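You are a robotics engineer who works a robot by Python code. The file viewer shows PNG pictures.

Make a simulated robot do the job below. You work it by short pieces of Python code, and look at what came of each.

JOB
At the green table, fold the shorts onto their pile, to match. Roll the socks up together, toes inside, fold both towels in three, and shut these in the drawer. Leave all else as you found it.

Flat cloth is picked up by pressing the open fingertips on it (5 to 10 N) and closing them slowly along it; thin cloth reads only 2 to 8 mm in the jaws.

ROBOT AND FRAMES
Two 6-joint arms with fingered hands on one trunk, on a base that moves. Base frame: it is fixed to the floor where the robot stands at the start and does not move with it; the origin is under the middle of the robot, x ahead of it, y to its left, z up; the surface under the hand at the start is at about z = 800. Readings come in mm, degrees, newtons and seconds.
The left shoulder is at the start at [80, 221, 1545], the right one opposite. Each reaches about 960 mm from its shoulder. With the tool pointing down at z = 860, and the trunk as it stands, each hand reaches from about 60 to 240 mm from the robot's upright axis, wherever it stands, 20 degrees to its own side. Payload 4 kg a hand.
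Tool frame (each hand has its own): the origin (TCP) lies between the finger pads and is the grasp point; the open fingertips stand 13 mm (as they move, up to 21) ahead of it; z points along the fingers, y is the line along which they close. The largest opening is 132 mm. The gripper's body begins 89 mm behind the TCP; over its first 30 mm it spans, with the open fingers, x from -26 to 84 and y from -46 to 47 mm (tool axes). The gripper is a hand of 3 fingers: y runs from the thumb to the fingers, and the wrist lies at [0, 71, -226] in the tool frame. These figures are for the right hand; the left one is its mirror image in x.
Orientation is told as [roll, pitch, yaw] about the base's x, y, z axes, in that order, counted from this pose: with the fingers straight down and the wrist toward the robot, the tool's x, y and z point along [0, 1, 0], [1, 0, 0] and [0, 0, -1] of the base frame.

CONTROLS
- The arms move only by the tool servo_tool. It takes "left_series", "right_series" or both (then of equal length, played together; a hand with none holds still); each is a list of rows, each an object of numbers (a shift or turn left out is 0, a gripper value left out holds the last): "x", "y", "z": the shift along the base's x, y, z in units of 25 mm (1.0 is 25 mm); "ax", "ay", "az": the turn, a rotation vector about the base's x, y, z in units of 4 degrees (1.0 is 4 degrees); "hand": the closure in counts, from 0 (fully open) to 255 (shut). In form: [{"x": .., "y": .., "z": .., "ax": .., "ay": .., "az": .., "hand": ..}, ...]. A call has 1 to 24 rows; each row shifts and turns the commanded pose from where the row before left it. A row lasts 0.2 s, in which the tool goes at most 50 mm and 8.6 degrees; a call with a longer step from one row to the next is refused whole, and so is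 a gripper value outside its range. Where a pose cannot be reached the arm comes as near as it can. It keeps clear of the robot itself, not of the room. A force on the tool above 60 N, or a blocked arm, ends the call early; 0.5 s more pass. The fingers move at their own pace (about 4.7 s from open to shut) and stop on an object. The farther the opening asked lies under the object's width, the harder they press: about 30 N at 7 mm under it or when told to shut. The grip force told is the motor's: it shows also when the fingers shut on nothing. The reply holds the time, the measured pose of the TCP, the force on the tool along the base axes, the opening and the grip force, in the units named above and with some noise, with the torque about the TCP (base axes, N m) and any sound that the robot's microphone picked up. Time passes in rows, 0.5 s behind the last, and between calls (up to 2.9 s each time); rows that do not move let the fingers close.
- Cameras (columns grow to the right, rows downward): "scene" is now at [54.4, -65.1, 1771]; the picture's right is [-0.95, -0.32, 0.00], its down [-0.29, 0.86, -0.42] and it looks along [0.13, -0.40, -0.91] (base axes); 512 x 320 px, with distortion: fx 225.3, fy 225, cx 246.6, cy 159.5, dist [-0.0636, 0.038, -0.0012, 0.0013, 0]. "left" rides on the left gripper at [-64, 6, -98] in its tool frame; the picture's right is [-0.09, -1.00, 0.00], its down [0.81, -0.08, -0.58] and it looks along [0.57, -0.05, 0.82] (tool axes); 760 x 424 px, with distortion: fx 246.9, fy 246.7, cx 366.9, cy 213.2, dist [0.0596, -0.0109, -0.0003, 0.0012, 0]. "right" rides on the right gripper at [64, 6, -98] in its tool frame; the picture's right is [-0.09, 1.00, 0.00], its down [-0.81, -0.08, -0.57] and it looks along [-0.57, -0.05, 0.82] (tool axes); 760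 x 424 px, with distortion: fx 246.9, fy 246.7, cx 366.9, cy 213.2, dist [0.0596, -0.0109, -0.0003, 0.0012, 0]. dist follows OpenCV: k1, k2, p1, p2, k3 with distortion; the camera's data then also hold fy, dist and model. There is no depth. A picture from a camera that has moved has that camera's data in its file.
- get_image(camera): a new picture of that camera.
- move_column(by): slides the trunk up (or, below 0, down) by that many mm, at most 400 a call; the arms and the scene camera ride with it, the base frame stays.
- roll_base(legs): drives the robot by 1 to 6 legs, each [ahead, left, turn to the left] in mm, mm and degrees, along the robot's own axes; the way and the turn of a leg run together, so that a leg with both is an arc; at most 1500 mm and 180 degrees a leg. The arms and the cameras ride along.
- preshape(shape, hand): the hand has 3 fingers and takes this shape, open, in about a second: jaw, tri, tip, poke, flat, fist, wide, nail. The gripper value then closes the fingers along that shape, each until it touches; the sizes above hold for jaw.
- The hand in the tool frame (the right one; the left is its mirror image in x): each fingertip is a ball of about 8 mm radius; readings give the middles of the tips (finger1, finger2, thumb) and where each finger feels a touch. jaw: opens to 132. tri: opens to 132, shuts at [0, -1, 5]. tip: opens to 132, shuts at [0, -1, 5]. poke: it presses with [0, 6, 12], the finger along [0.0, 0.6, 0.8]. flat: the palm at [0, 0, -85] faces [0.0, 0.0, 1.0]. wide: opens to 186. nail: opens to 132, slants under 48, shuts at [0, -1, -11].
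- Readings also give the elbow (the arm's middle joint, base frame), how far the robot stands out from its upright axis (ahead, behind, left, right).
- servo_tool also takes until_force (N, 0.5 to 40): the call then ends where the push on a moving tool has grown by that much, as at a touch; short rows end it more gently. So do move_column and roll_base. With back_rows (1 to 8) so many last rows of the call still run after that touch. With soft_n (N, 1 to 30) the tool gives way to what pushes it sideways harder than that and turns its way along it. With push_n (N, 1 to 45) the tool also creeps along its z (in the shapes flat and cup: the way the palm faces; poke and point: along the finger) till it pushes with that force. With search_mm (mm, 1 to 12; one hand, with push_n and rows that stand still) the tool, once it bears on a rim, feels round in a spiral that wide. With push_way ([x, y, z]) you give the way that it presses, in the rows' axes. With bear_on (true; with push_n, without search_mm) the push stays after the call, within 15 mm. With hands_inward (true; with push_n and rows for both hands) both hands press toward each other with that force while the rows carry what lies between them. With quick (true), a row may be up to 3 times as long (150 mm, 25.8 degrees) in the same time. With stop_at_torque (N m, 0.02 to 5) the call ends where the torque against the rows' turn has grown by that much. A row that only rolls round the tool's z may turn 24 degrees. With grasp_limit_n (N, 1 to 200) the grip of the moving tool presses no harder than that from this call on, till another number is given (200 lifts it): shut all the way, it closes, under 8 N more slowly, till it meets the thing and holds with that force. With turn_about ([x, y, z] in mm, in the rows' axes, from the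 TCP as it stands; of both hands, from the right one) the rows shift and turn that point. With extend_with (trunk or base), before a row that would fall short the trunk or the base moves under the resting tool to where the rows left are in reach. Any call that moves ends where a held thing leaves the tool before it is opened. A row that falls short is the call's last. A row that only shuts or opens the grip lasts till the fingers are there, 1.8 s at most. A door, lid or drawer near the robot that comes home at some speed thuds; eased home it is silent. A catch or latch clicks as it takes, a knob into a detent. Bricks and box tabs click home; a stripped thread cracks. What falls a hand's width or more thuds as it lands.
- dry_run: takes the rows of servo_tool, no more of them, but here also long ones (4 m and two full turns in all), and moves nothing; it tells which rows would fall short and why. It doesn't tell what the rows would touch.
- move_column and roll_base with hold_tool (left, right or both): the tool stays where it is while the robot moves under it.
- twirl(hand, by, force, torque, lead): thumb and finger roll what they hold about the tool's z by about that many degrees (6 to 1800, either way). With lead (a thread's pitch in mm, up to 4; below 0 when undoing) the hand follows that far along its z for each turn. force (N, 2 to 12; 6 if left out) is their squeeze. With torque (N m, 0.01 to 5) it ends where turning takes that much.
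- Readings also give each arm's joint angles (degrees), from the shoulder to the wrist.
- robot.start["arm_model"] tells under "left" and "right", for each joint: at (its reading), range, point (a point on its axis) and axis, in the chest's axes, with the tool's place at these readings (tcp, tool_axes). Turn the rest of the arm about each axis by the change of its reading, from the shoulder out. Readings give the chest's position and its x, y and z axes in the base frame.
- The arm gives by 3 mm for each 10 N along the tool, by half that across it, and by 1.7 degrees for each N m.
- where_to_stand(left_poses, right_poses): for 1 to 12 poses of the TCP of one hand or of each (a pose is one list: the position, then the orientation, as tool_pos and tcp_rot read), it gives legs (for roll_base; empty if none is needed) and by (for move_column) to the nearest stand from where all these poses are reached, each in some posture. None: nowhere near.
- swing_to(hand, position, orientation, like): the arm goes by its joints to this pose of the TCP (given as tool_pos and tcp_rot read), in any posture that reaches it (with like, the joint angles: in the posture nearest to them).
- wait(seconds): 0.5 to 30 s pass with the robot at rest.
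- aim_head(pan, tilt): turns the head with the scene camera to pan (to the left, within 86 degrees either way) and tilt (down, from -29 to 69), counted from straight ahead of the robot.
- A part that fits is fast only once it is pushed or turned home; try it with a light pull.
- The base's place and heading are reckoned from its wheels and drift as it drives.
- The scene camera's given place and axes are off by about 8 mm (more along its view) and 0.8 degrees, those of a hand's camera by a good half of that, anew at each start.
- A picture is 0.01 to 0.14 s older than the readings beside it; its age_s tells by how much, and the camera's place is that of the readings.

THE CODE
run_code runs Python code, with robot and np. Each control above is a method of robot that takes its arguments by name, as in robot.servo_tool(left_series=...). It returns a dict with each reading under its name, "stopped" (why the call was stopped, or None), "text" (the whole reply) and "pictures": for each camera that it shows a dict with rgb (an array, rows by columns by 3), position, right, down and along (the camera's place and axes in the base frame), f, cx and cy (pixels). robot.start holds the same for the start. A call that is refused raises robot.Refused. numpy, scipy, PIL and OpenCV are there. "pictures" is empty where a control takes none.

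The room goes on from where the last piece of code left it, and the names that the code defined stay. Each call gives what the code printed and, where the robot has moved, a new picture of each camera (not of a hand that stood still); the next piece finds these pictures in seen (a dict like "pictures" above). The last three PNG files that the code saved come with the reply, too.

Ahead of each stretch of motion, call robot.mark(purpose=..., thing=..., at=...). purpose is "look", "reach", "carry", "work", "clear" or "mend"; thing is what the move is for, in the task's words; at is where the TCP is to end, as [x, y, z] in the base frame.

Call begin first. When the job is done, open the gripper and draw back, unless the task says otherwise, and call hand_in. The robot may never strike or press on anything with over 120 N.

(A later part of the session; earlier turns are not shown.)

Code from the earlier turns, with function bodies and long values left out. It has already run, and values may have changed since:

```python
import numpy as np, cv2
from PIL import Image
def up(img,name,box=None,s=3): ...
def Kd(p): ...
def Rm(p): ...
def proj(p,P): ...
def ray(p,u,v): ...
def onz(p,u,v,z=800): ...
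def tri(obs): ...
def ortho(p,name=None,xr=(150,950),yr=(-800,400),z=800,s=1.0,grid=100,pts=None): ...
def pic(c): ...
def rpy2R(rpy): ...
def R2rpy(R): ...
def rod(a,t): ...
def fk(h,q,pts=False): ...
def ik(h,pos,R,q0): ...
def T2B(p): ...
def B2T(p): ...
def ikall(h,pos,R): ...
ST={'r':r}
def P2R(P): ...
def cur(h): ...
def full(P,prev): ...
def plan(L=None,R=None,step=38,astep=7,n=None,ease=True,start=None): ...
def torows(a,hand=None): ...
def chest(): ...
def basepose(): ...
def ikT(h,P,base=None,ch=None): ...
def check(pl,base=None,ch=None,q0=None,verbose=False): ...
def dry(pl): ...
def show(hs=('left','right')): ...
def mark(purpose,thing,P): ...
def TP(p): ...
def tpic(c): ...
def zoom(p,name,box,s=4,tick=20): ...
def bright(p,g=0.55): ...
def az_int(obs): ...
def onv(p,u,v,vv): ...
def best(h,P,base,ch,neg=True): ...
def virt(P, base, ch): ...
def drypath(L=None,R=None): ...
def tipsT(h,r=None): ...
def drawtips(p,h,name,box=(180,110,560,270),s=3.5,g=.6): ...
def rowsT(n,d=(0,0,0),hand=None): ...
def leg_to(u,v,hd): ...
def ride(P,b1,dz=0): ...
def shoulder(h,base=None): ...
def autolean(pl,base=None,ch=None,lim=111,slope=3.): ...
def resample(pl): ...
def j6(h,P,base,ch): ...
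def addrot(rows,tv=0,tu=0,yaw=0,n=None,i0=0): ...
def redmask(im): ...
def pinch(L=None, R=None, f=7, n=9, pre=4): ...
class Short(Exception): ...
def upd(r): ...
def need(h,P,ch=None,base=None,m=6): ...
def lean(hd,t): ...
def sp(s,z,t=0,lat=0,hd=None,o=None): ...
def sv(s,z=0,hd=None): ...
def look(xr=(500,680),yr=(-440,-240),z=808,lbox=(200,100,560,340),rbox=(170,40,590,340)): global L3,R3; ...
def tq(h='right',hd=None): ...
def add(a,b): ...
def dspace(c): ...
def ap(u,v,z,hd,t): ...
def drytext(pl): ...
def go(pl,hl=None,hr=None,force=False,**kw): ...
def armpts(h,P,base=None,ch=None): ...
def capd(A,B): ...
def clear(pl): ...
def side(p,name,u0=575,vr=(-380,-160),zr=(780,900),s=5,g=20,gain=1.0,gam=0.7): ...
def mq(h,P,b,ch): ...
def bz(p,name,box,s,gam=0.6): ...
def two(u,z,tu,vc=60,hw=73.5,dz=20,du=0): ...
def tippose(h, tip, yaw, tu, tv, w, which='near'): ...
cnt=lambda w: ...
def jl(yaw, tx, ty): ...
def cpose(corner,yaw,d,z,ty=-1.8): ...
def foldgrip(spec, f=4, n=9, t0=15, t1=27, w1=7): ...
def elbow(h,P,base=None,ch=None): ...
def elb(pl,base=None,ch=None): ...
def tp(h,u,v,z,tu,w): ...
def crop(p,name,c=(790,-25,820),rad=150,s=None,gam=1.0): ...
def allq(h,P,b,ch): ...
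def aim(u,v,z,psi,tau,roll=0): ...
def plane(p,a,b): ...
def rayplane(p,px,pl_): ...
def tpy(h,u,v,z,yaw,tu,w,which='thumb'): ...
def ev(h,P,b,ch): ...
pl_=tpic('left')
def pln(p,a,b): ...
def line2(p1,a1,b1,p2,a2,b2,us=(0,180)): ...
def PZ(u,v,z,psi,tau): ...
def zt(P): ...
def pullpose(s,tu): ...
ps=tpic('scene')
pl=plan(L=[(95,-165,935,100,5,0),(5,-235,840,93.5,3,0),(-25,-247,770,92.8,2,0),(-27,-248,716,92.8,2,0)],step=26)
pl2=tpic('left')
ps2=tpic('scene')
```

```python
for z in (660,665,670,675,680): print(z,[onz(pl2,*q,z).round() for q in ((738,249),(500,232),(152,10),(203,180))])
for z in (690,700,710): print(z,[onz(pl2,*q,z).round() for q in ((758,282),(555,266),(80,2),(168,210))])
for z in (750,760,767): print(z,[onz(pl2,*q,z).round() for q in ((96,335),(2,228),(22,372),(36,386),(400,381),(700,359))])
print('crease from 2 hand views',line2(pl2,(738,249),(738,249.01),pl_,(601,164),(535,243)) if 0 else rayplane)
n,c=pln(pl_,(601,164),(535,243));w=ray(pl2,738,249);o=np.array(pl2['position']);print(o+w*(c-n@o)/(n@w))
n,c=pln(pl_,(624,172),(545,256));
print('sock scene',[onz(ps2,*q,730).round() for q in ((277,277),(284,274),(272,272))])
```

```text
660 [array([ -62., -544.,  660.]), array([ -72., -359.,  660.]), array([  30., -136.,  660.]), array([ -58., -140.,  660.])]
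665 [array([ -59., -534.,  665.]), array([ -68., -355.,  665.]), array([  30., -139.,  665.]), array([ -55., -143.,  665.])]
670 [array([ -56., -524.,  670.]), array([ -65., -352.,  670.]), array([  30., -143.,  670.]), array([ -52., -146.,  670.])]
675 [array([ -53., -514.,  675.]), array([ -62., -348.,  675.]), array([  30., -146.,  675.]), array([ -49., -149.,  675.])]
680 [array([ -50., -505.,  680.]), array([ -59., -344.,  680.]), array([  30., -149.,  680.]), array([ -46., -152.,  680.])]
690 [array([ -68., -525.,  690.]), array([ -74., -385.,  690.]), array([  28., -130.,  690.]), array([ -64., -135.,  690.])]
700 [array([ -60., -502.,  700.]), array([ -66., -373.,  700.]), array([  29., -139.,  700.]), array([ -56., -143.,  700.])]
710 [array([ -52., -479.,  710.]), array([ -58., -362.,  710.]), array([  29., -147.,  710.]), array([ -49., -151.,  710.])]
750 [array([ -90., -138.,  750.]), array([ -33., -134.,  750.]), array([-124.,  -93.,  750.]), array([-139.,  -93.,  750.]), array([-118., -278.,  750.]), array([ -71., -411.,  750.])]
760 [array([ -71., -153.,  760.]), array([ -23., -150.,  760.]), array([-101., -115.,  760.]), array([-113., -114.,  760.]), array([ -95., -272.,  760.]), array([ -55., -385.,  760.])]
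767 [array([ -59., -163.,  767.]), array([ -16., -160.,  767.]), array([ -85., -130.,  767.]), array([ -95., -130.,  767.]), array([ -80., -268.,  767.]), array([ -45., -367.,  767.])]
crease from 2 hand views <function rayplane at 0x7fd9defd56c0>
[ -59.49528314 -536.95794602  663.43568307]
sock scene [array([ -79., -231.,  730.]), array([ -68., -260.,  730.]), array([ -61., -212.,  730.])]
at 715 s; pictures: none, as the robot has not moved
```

```python
mark('carry','sock roll',(-14,-247,686))
rows=rowsT(3,(13,0.5,-16))+rowsT(5,(0,0,-18))
r=upd(robot.servo_tool(left_series=rows,until_force=3))
show()
```

```text
>> right_touch: [-, -, [-0.1, -2.1, -3.6]]
  >> stops so far: 1
left [-1.370e+01 -2.474e+02  6.824e+02  9.300e+01  2.300e+00 -2.000e-01] F [-0.1  0.8  1.4] w 16.3 g 0.8 q [-54   4   0  59  38 -32 119]
right [-129.2 -329.7  693.9    2.6   39.4    1.9] F [ 2.1 -2.9 -6. ] w 2.2 g 30.1 q [ -4 -42   0  91   0 -50   2]
t 717.4 base [-309.7 -117.     0.8] ch 1470.3 stopped None [('right_touch', [None, None, [-0.1, -2.1, -3.6]])]
at 717 s; pictures: scene, left
```

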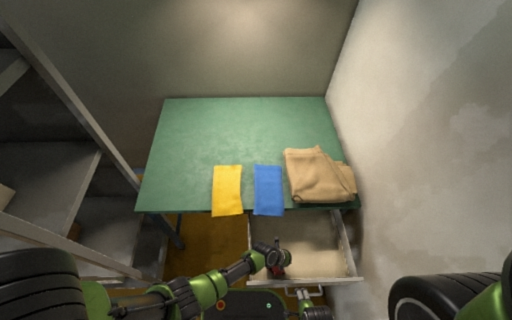

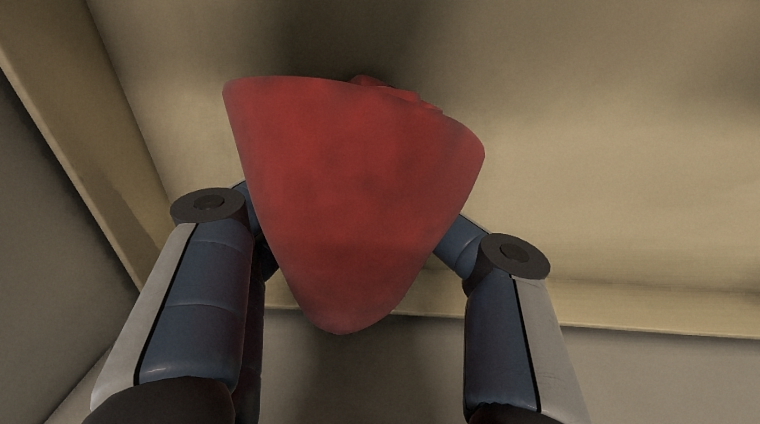

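```python
pl3=tpic('left')
bz(pl3,'l.png',(0,0,760,424),1.8,0.6)
bz(pl3,'l2.png',(200,40,520,200),4,0.5)
```

```text
at 717 s; pictures: l.png, l2.png
```

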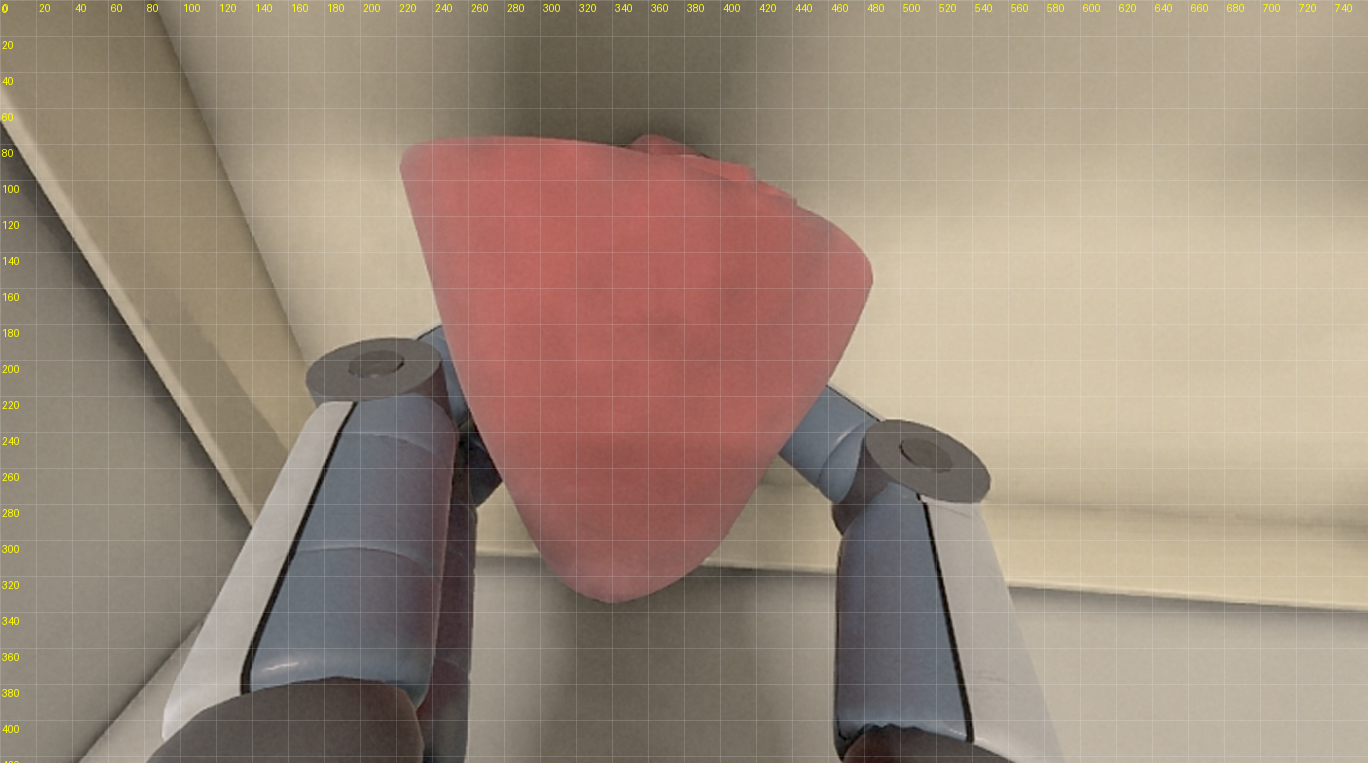

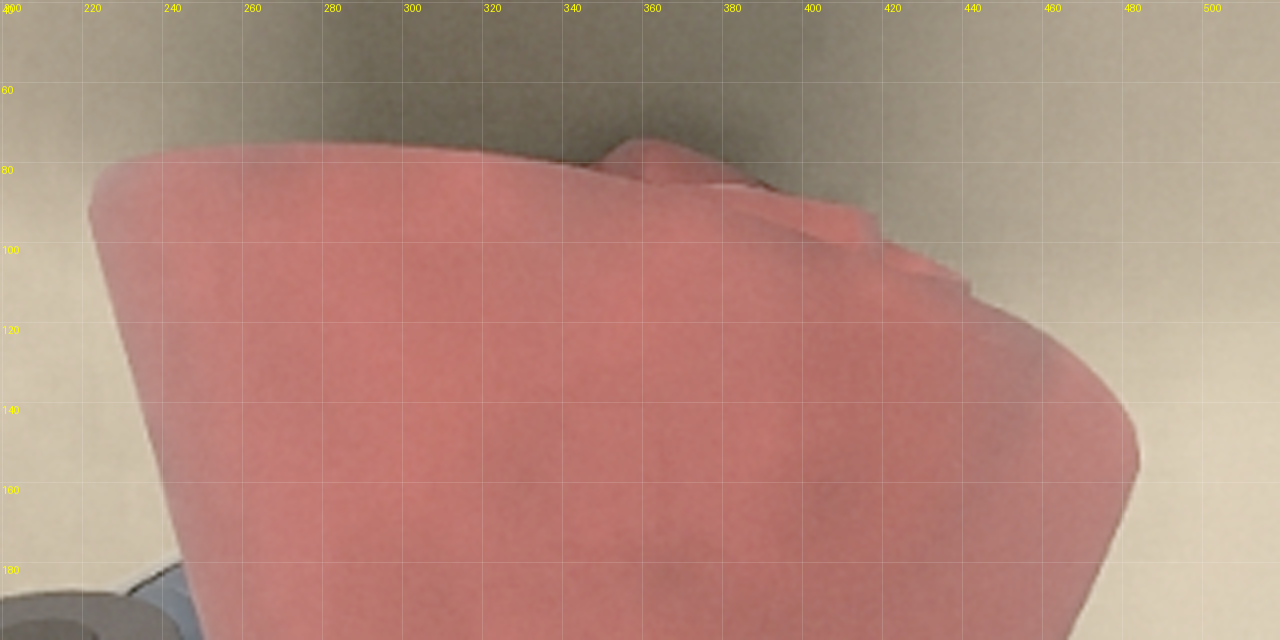

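```python
print('left floor line',line2(pl2,(152,10),(203,180),pl3,(88,5),(168,190)))
print('left rim',line2(pl2,(80,2),(168,210),pl3,(2,70),(138,290)))
def line2v(p1,a1,b1,p2,a2,b2,vs=(-250,-400)):
    n1,c1=pln(p1,a1,b1);n2,c2=pln(p2,a2,b2)
    return [np.linalg.solve(np.array([n1,n2,[0,1,0]]),[c1,c2,u]).round(1) for u in vs]
print('front rim',line2v(pl2,(555,266),(758,282),pl3,(562,325),(758,338)))
print('front floor',line2v(pl2,(500,232),(738,249),pl3,(550,280),(750,293)))
print(tipsT('left').round(1))
```

```text
left floor line [array([   0. , -131.1,  650.4]), array([ 180. , -146.1,  684.7])]
left rim [array([   0. , -136.9,  696. ]), array([ 180. , -130.8,  699.4])]
front rim [array([ -73.1, -250. ,  698.4]), array([ -70.3, -400. ,  694. ])]
front floor [array([ -74.6, -250. ,  664.3]), array([ -69.6, -400. ,  659.8])]
[[  -2.1 -229.9  677.1]
 [ -26.3 -231.2  675.6]
 [ -13.1 -265.3  678.7]]
at 717 s; pictures: none, as the robot has not moved
```

```python
mark('clear','sock roll',(-14,-243,688))
rows=rowsT(6,(0,4,5),hand=(cnt(18),cnt(50)))+rowsT(8,(0,0,1),hand=(cnt(50),cnt(92)))+rowsT(1)
r=upd(robot.servo_tool(left_series=rows,grasp_limit_n=200))
show()
```

```text
>> right_touch: [-, -, [0.2, -1.7, -3.8]]
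  >> stops so far: 1
left [-1.390e+01 -2.432e+02  6.875e+02  9.300e+01  2.300e+00 -2.000e-01] F [-0.2  0.4  0.3] w 90.9 g 0.2 q [-54   3   0  61  37 -33 120]
right [-129.4 -329.6  693.9    2.6   39.4    1.9] F [ 1.7 -3.1 -6.5] w 2.2 g 30.1 q [ -4 -42   0  91   0 -50   2]
t 722.9 base [-309.7 -117.     0.8] ch 1470.3 stopped None [('right_touch', [None, None, [0.2, -1.7, -3.8]])]
at 723 s; pictures: scene, left
```

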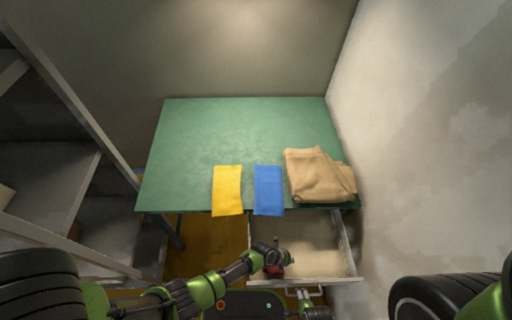

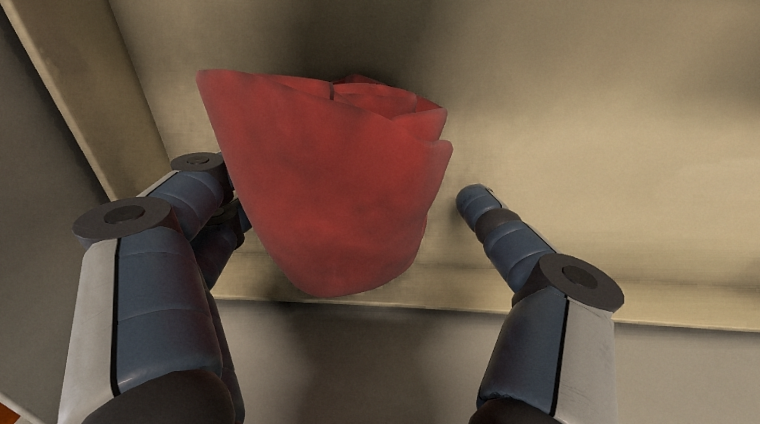

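```python
mark('clear','sock roll',(-14,-233,692))
rows=rowsT(6,(0,10,4),hand=(cnt(92),cnt(116)))+rowsT(1)
r=upd(robot.servo_tool(left_series=rows))
show()
```

```text
>> right_touch: [-, -, [0.3, -2.0, -4.1]]
  >> stops so far: 1
left [-1.390e+01 -2.338e+02  6.920e+02  9.300e+01  2.300e+00 -2.000e-01] F [0.7 0.2 0.1] w 115.8 g 0.0 q [-53   1   0  64  37 -35 120]
right [-129.4 -329.6  693.9    2.6   39.4    1.9] F [ 1.7 -3.6 -6.2] w 2.2 g 29.9 q [ -4 -42   0  91   0 -50   2]
t 725.2 base [-309.7 -117.     0.8] ch 1470.3 stopped None [('right_touch', [None, None, [0.3, -2.0, -4.1]])]
at 725 s; pictures: scene, left
```

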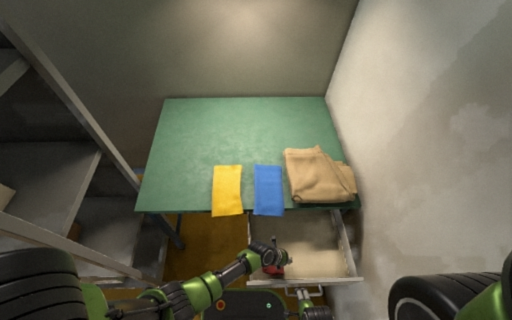

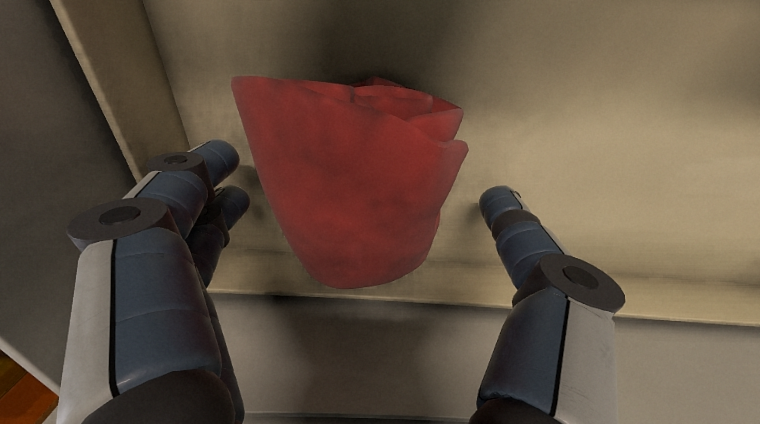

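```python
ps3=tpic('scene');ps3['rgb']=np.mean([pic('scene')['rgb'].astype(float) for i in range(6)],0).astype(np.uint8)
ortho(ps3,'o.png',(100,460),(-330,100),z=805,s=3,grid=20)
ortho(pl_,'o2.png',(100,300),(-330,100),z=803,s=3,grid=20)
```

```text
at 725 s; pictures: o.png, o2.png
```

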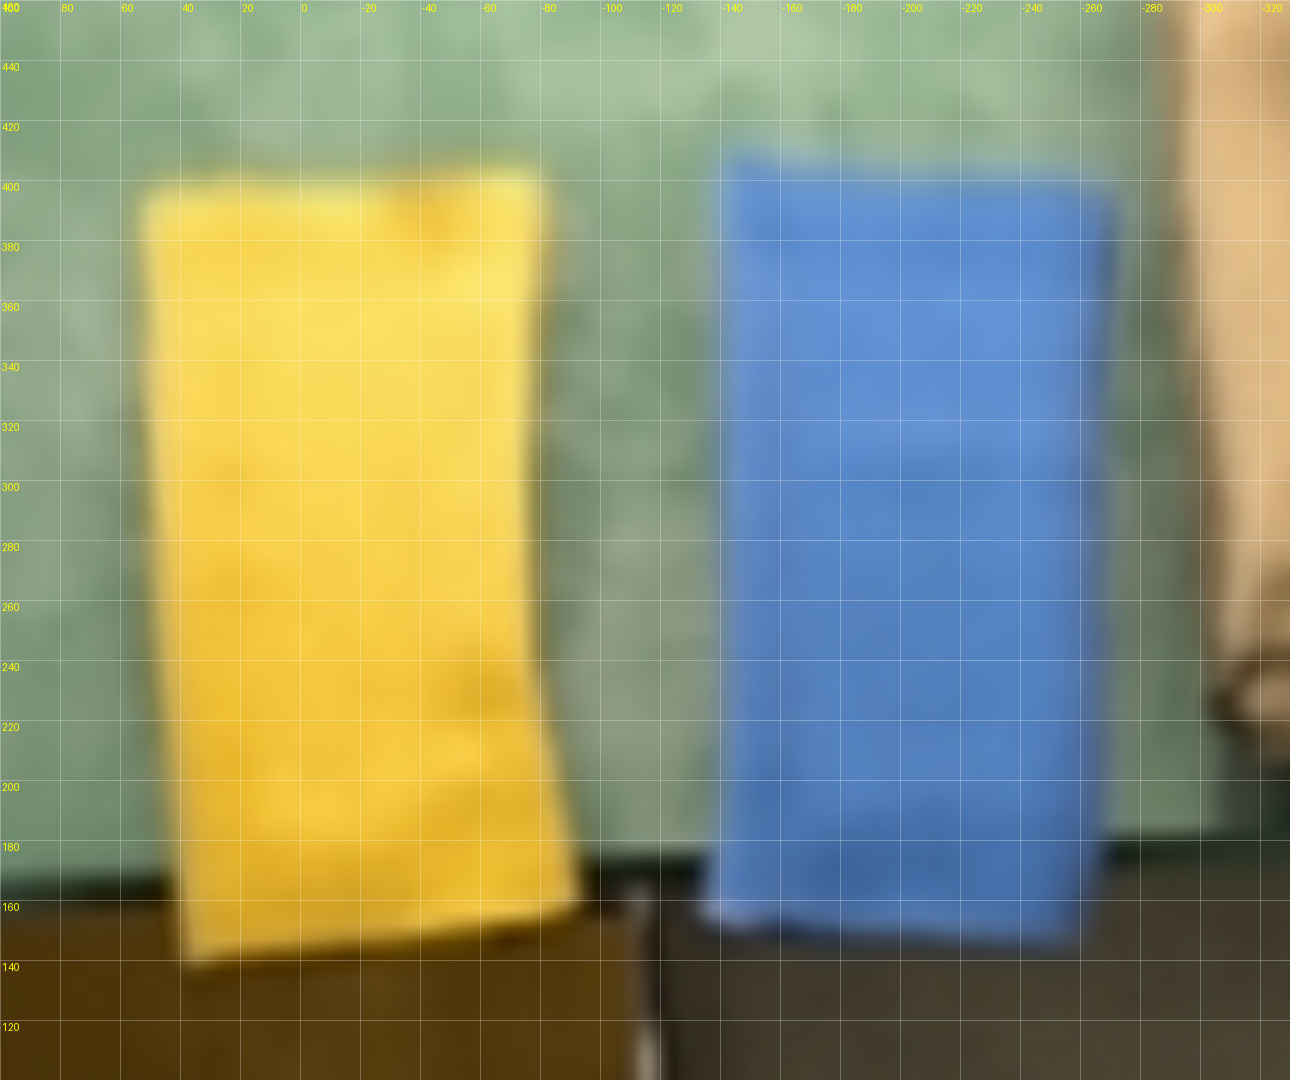

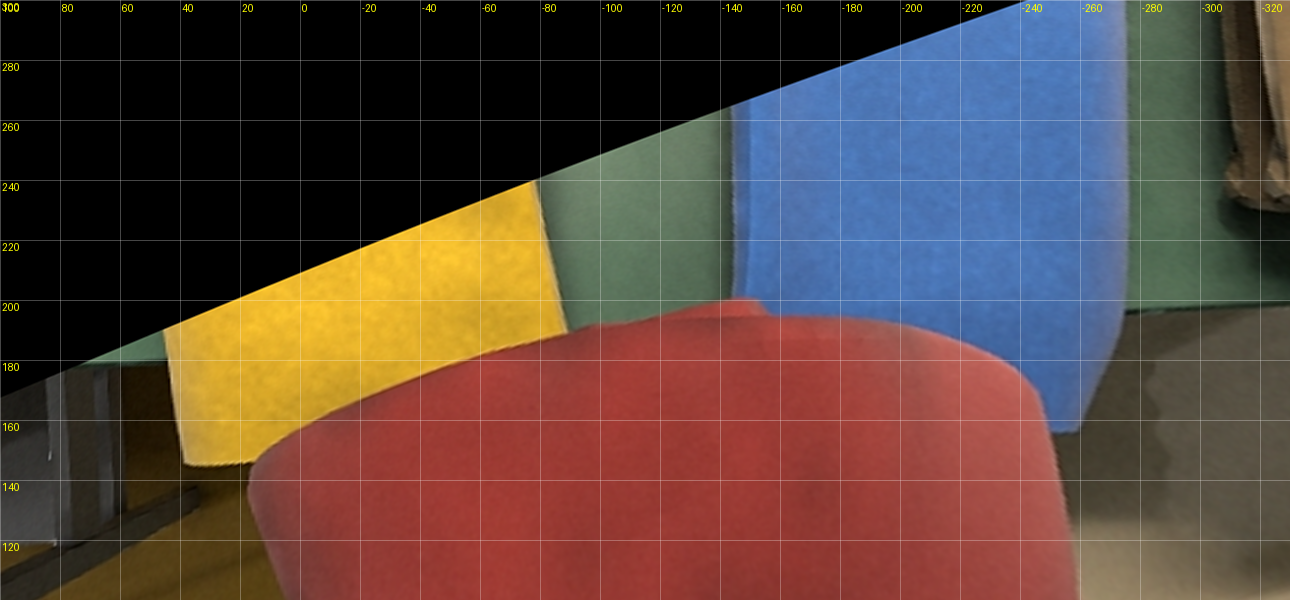

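```python
Ppre=tpy('left',116,-205,787,-1.5,55,60);print(Ppre.round(1))
pl=plan(L=[(-14,-234,750,93,2.3,0),(0,-228,810,80,10,0),(60,-215,850,35,36,0),Ppre],step=32,astep=7.5)
N=len(pl['left'])-1;print(N);print(drytext(pl));check(pl);elb(pl);clear(pl)
print(pl['left'].round()[:8])
```

```text
[ 134.6 -206.   820.9   -1.5   55.     0. ]
18
every row is in reach
left fingertips at the last pose, as now bent (base frame): [[100.0, -264.0, 872.0], [109.0, -241.0, 872.0], [32.0, -225.0, 763.0]]
left margins [52, 49, 45, 42, 48, 53, 52, 50, 49, 46, 44, 42, 40, 39, 39, 39, 39, 40, 41] end q [-55.   3.   0.  79. -13. -74.  56.]
left elbow v [72, 87, 103, 108, 108, 108, 98, 87, 76, 60, 60]
clearance [76, 83, 117, 124, 127, 134, 138, 144, 158, 164]
[[ -14. -234.  692.   93.    2.   -0.]
 [ -14. -234.  706.   93.    2.   -0.]
 [ -14. -234.  733.   93.    2.   -0.]
 [ -13. -233.  765.   92.    3.    0.]
 [  -5. -230.  798.   85.    7.    0.]
 [   3. -227.  814.   78.   11.    0.]
 [  10. -225.  824.   71.   15.    0.]
 [  18. -223.  832.   65.   19.    0.]]
at 725 s; pictures: scene
```

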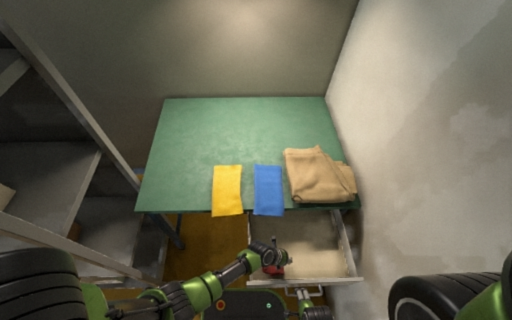

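```python
mark('reach','blue towel',Ppre)
r=go(pl,hl=[None,None,None,None]+[cnt(60)]*20)
show();print(tipsT('left').round(1))
```

```text
>> right_touch: [-, -, [0.1, -2.9, -4.0]]
  >> stops so far: 1
left [ 1.340e+02 -2.065e+02  8.206e+02 -1.700e+00  5.480e+01  5.000e-01] F [-2.2  0.6  1.8] w 59.8 g 0.0 q [-56   3   0  79 -14 -74  57]
right [-129.5 -329.7  693.9    2.6   39.3    1.9] F [ 1.  -3.1 -6.4] w 2.2 g 29.9 q [ -4 -42   0  91   0 -50   2]
t 729.7 base [-309.7 -117.     0.8] ch 1470.3 stopped None [('right_touch', [None, None, [0.1, -2.9, -4.0]])]
[[ 159.2 -219.6  848.3]
 [ 160.3 -195.5  849. ]
 [ 114.1 -205.7  787.4]]
at 730 s; pictures: scene, left
```

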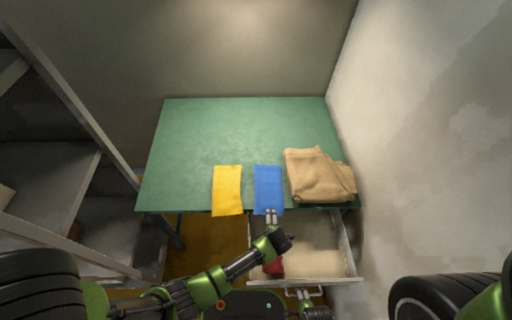

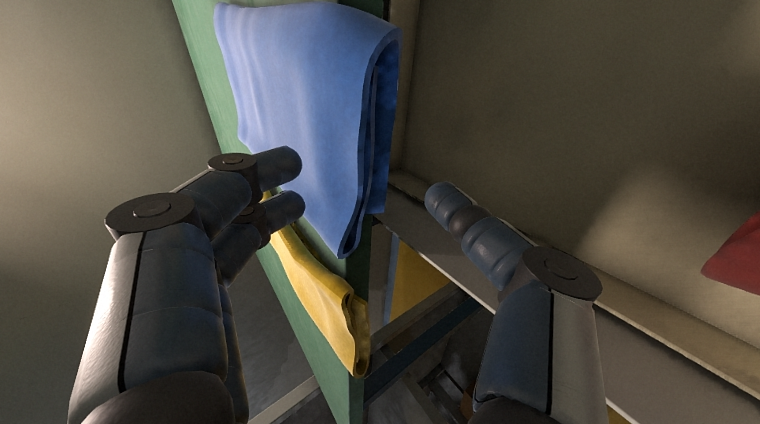

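```python
pl4=tpic('left');ps4=tpic('scene')
im=Image.fromarray(pl4['rgb']);
bz(pl4,'l.png',(280,0,480,290),4.2,0.55)
q=Image.fromarray((np.clip((pl4['rgb']/255.)**0.55,0,1)*255).astype(np.uint8)).crop((200,0,500,400)).resize((900,1200),Image.BICUBIC).rotate(-90,expand=True);q.save('l2.png')
print(np.round(pl4['position']))
```

```text
[  55. -271.  880.]
at 730 s; pictures: l.png, l2.png
```

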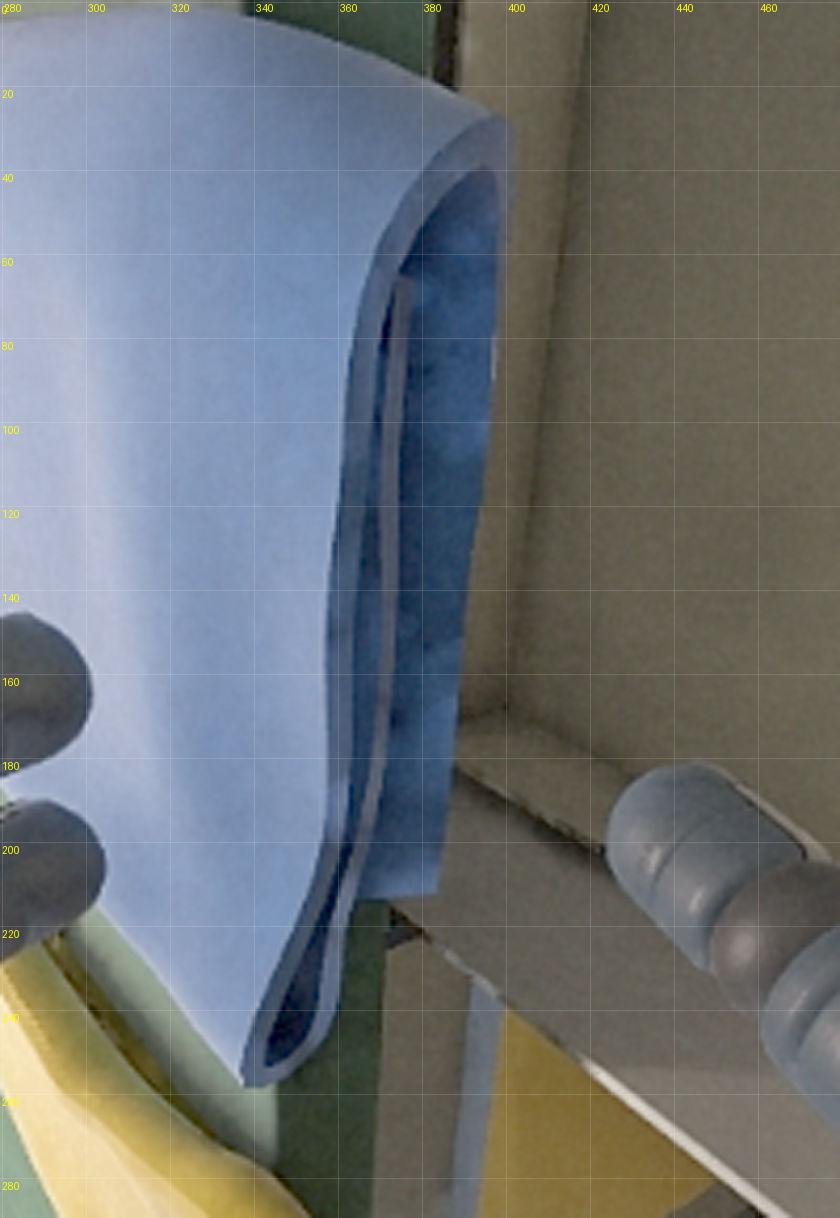

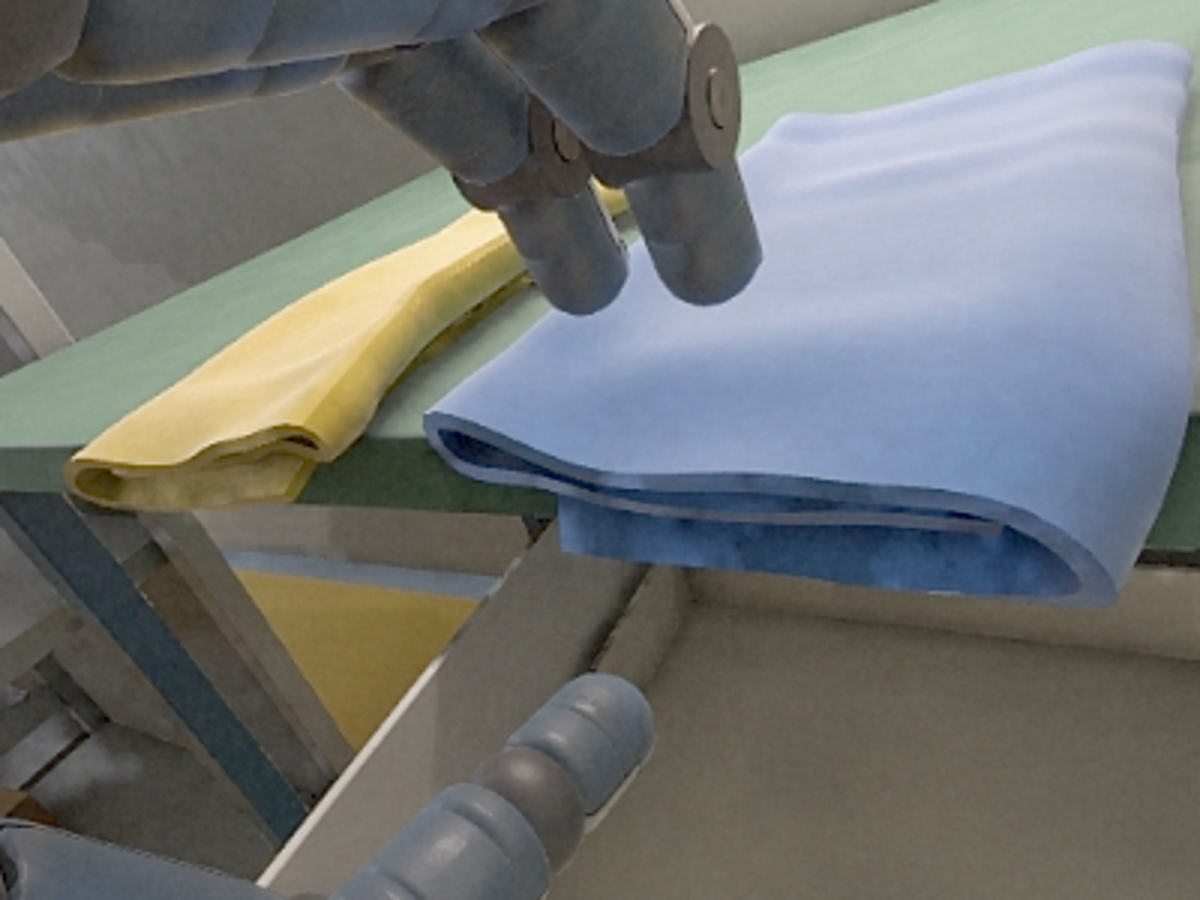

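```python
def onv(p,a,b,v):
    w=ray(p,a,b);o=np.array(p['position'],float);return o+w*(v-o[1])/w[1]
def onu(p,a,b,u):
    w=ray(p,a,b);o=np.array(p['position'],float);return o+w*(u-o[0])/w[0]
print('table top edge',[onz(pl4,*q,800).round(1) for q in ((345,275),(349,340),(350,380))])
print('table bottom edge',[onz(pl4,*q,772).round(1) for q in ((371,215),(382.5,10),(367,285))])
for v in (-140,-145,-150,-155): print('bottom corner',v,onv(pl4,383.5,212,v).round(1))
print('left fold tip',tri([(pl4,338,257),(ps3,252.5,213.5)]))
print('right fold tip',tri([(pl4,399,28),(pl_,489,167)]))
for q in ((397,80),(394,110),(391,135),(388,170)):
    print(q,[onu(pl4,*q,u).round() for u in (160,168,176)])
for q in ((359,130),(358,160),(371,130),(370,160)):
    print(q,[onu(pl4,*q,u).round() for u in (155,160)])
print('tray back corner',[onz(pl4,400,168,z).round() for z in (660,665)],[onz(pl4,419,5,z).round() for z in (660,665)])
print('thumb',proj(pl4,tipsT('left')))
```

```text
table top edge [array([186.2, -90.7, 800. ]), array([176. ,   6.8, 800. ]), array([170.6,  95.4, 800. ])]
table bottom edge [array([ 190.2, -146.5,  772. ]), array([ 195.3, -280.8,  772. ]), array([187.1, -56.3, 772. ])]
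bottom corner -140 [ 195.1 -140.   753.6]
bottom corner -145 [ 189.7 -145.   758.4]
bottom corner -150 [ 184.4 -150.   763.2]
bottom corner -155 [ 179.1 -155.   768. ]
left fold tip (array([ 158.14405488, -138.37123802,  816.17929062]), [array([8.2, 9. ]), array([ 1.1, -1.8])])
right fold tip (array([ 155.72760676, -270.19492153,  790.1530466 ]), [array([4.1, 9.3]), array([3.6, 0.2])])
(397, 80) [array([ 160., -254.,  787.]), array([ 168., -252.,  780.]), array([ 176., -251.,  773.])]
(394, 110) [array([ 160., -240.,  787.]), array([ 168., -237.,  779.]), array([ 176., -235.,  772.])]
(391, 135) [array([ 160., -227.,  787.]), array([ 168., -223.,  780.]), array([ 176., -220.,  772.])]
(388, 170) [array([ 160., -205.,  786.]), array([ 168., -200.,  779.]), array([ 176., -195.,  771.])]
(359, 130) [array([ 155., -234.,  812.]), array([ 160., -232.,  809.])]
(358, 160) [array([ 155., -219.,  812.]), array([ 160., -216.,  808.])]
(371, 130) [array([ 155., -233.,  805.]), array([ 160., -231.,  801.])]
(370, 160) [array([ 155., -217.,  804.]), array([ 160., -214.,  800.])]
tray back corner [array([ 276., -129.,  660.]), array([ 271., -133.,  665.])] [array([ 284., -293.,  660.]), array([ 279., -293.,  665.])]
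thumb [[285.85079646 169.95997903]
 [290.03333047 212.46349346]
 [444.5877358  205.63597755]]
at 730 s; pictures: none, as the robot has not moved
```

```python
W=[tpy('left',138,-207,764,-1.5,58,60),tpy('left',162,-207,756,-1.5,61,60),tpy('left',183,-207,757,-1.5,62,60)]
pl=plan(L=W,step=14)
print(len(pl['left']));check(pl)
mark('reach','blue towel',W[-1])
r=go(pl)
show(('left',));print(tipsT('left').round(1))
def side(name,box=(200,0,560,400),s=3):
    p=tpic('left')
    q=Image.fromarray((np.clip((p['rgb']/255.)**0.55,0,1)*255).astype(np.uint8)).crop(box);q=q.resize((int(q.width*s),int(q.height*s)),Image.BICUBIC).rotate(-90,expand=True);q.save(name);return p
pl5=side('l2.png')
```

```text
8
left margins [40, 42, 45, 48, 52, 54, 55, 56] end q [-51.  10.   0.  61. -20. -59.  58.]
  >> right_touch: [-, -, [-0.1, -1.6, -4.3]]
  >> stops so far: 1
left [ 1.977e+02 -2.074e+02  7.930e+02 -1.700e+00  6.200e+01 -1.000e-01] F [-2.7  0.6  2. ] w 59.8 g 0.1 q [-51  10   0  62 -20 -59  58]
t 732.0 base [-309.7 -117.     0.8] ch 1470.3 stopped None [('right_touch', [None, None, [-0.1, -1.6, -4.3]])]
[[ 219.2 -220.2  823.8]
 [ 220.3 -196.1  824.4]
 [ 182.3 -206.8  757.5]]
at 732 s; pictures: scene, left, l2.png
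```

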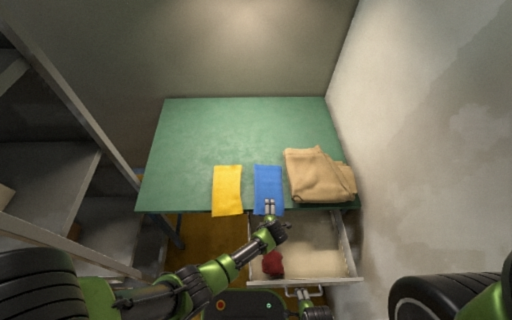

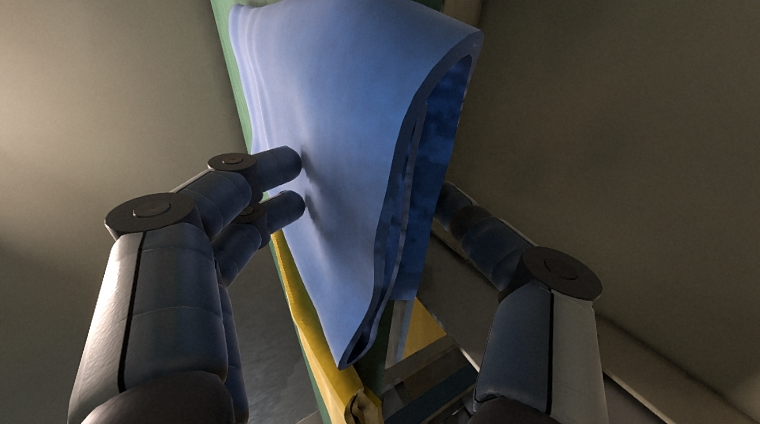

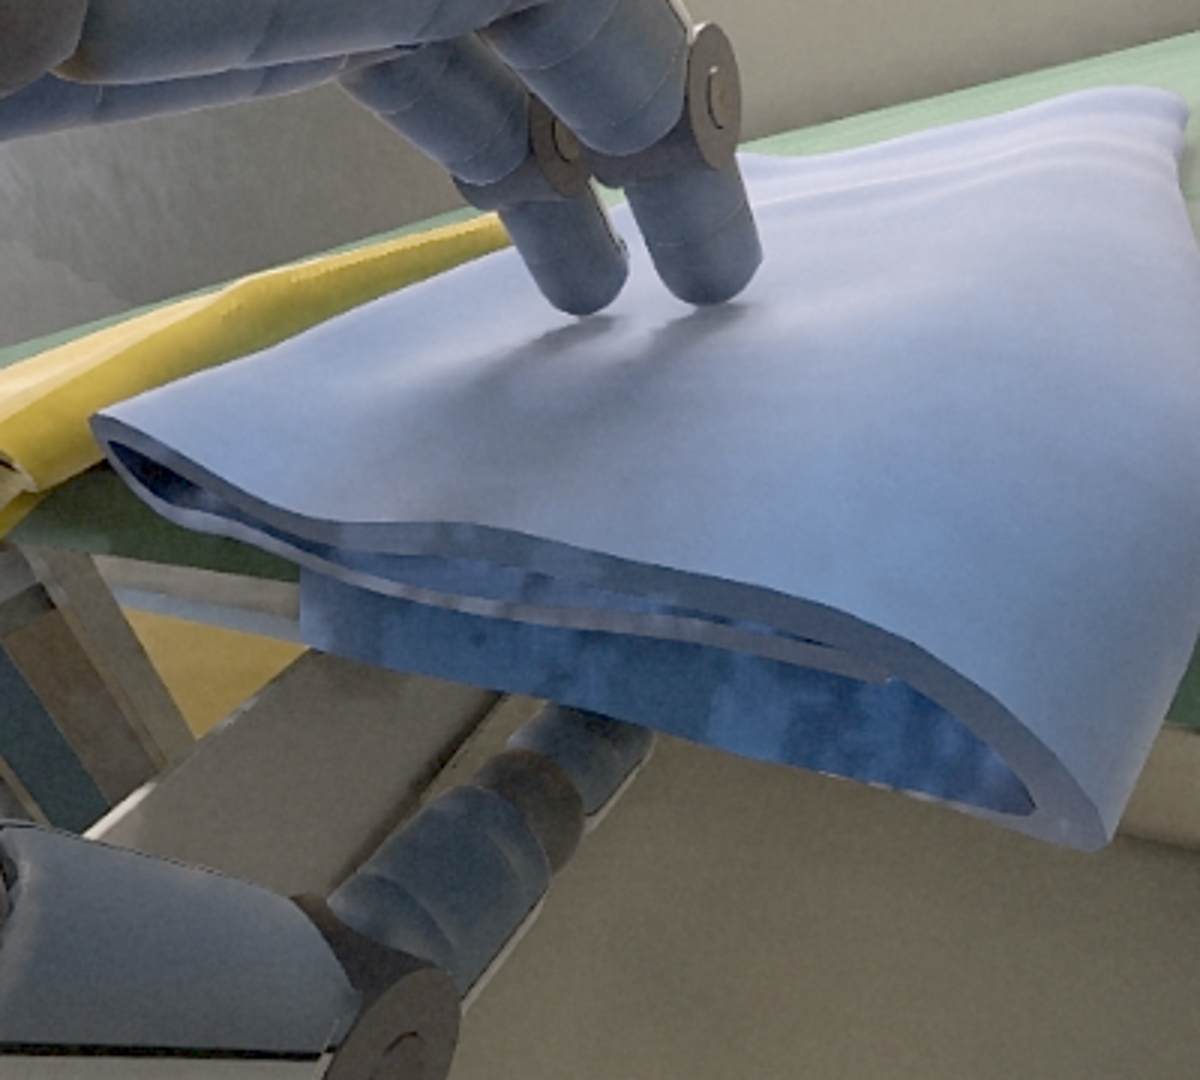

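```python
print('corner',tri([(pl4,383.5,212),(pl5,414.5,300)]))
print('edge',line2v(pl4,(394,110),(388,170),pl5,(449,160),(426,245),vs=(-230,-207,-180)))
print('top edge',line2v(pl4,(359,130),(358,160),pl5,(385,195),(377,225),vs=(-220,-207)))
print('left fold tip',tri([(pl4,338,257),(pl5,338,369)]),'right',tri([(pl4,399,28),(pl5,481,33)]))
print('table bottom',[onz(pl5,*q,772).round(1) for q in ((442,5),(392,302),(381,392))])
bz(pl5,'l.png',(320,0,520,424),3,0.5)
```

```text
corner (array([ 164.05574757, -169.17235911,  781.68709959]), [array([-0.1,  0. ]), array([ 0.1, -0. ])])
edge [array([ 168.6, -230. ,  778.8]), array([ 170.6, -207. ,  776.4]), array([ 172.9, -180. ,  773.7])]
top edge [array([ 186.9, -220. ,  790.1]), array([ 203.1, -207. ,  779.1])]
left fold tip (array([ 160.09713861, -149.05510533,  822.39288828]), [array([-1. , -0.1]), array([1.5, 0.3])]) right (array([ 161.86012156, -273.08168623,  787.76851179]), [array([-0.1,  0.6]), array([ 0.3, -1.1])])
table bottom [array([ 195.1, -280.1,  772. ]), array([ 190.1, -128.2,  772. ]), array([182.3,  -6.9, 772. ])]
at 732 s; pictures: l.png
```

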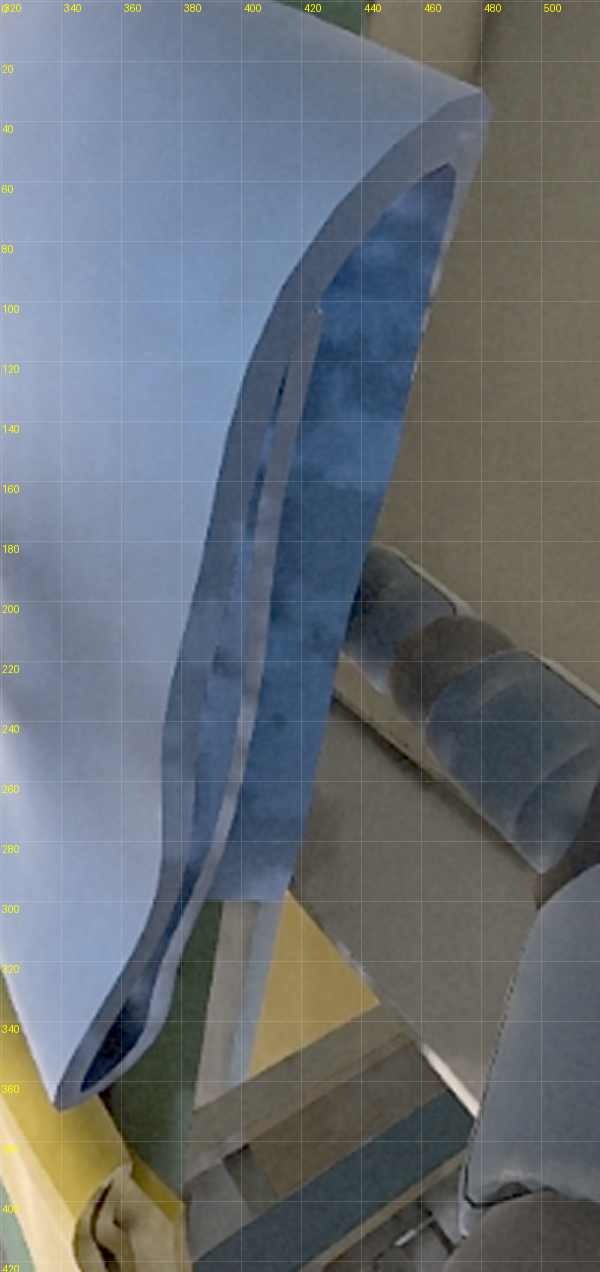

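```python
W=[tpy('left',181,-209,772,-1.5,62,60),tpy('left',180,-210,788,-1.5,62,60),tpy('left',180,-210,800,-1.5,62,60)]
pl=plan(L=W,step=9)
mark('reach','blue towel',W[-1]+[-12,0,-19,0,0,0])
r=go(pl)
print(tipsT('left').round(1));show(('left',))
pl6=side('l2.png')
```

```text
>> right_touch: [-, -, [-0.1, -1.8, -4.1]]
  >> stops so far: 1
[[ 215.2 -223.7  866.9]
 [ 216.3 -199.6  867.5]
 [ 178.7 -210.2  798.9]]
left [ 193.7 -210.9  836.1   -1.6   62.    -0. ] F [-1.7  0.8  1.8] w 60.2 g 0.1 q [-51   7   0  73 -19 -67  55]
t 734.3 base [-309.7 -117.     0.8] ch 1470.3 stopped None [('right_touch', [None, None, [-0.1, -1.8, -4.1]])]
at 734 s; pictures: scene, left, l2.png
```

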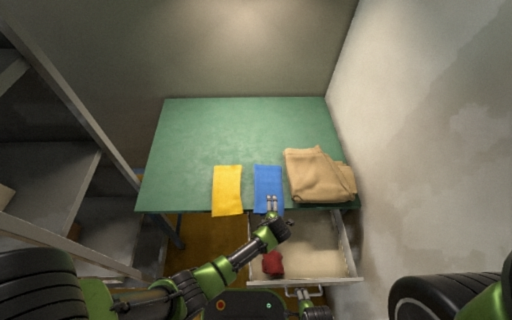

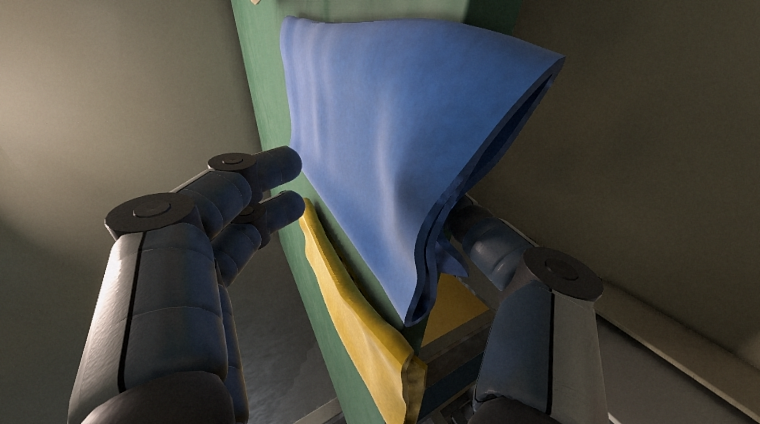

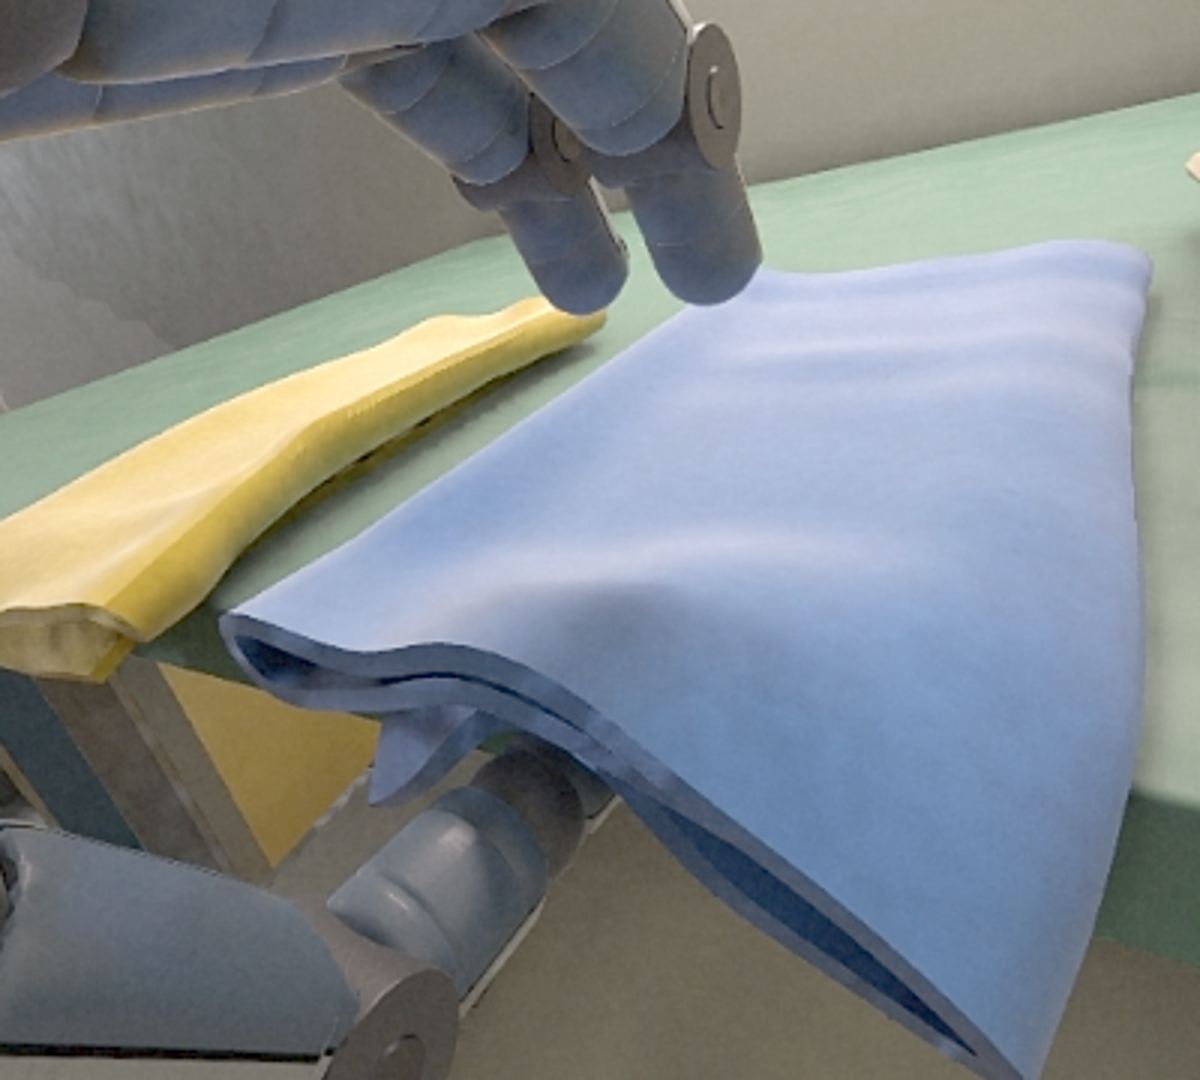

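```python
rows=rowsT(10,(-10,0,-19),hand=(cnt(60),255))+rowsT(3,hand=255)
r=upd(robot.servo_tool(left_series=rows))
print(tipsT('left').round(1));show(('left',))
pl7=side('l2.png')
```

```text
>> left_mean force: [-1.63, 0.94, 3.09]
  >> right_mean force: [-0.33, -2.87, -6.39]
  >> right_touch: [-, -, [0.9, -1.5, -4.2]]
  >> stops so far: 1
[[ 192.3 -223.3  827. ]
 [ 192.8 -199.2  825.7]
 [ 179.6 -210.8  809.1]]
left [ 1.841e+02 -2.115e+02  8.171e+02 -1.400e+00  6.230e+01 -4.000e-01] F [-1.9  0.7  2.9] w 15.7 g 29.5 q [-53   7   0  70 -20 -64  58]
t 737.8 base [-309.7 -117.     0.8] ch 1470.3 stopped None [('right_touch', [None, None, [0.9, -1.5, -4.2]])]
at 738 s; pictures: scene, left, l2.png
```

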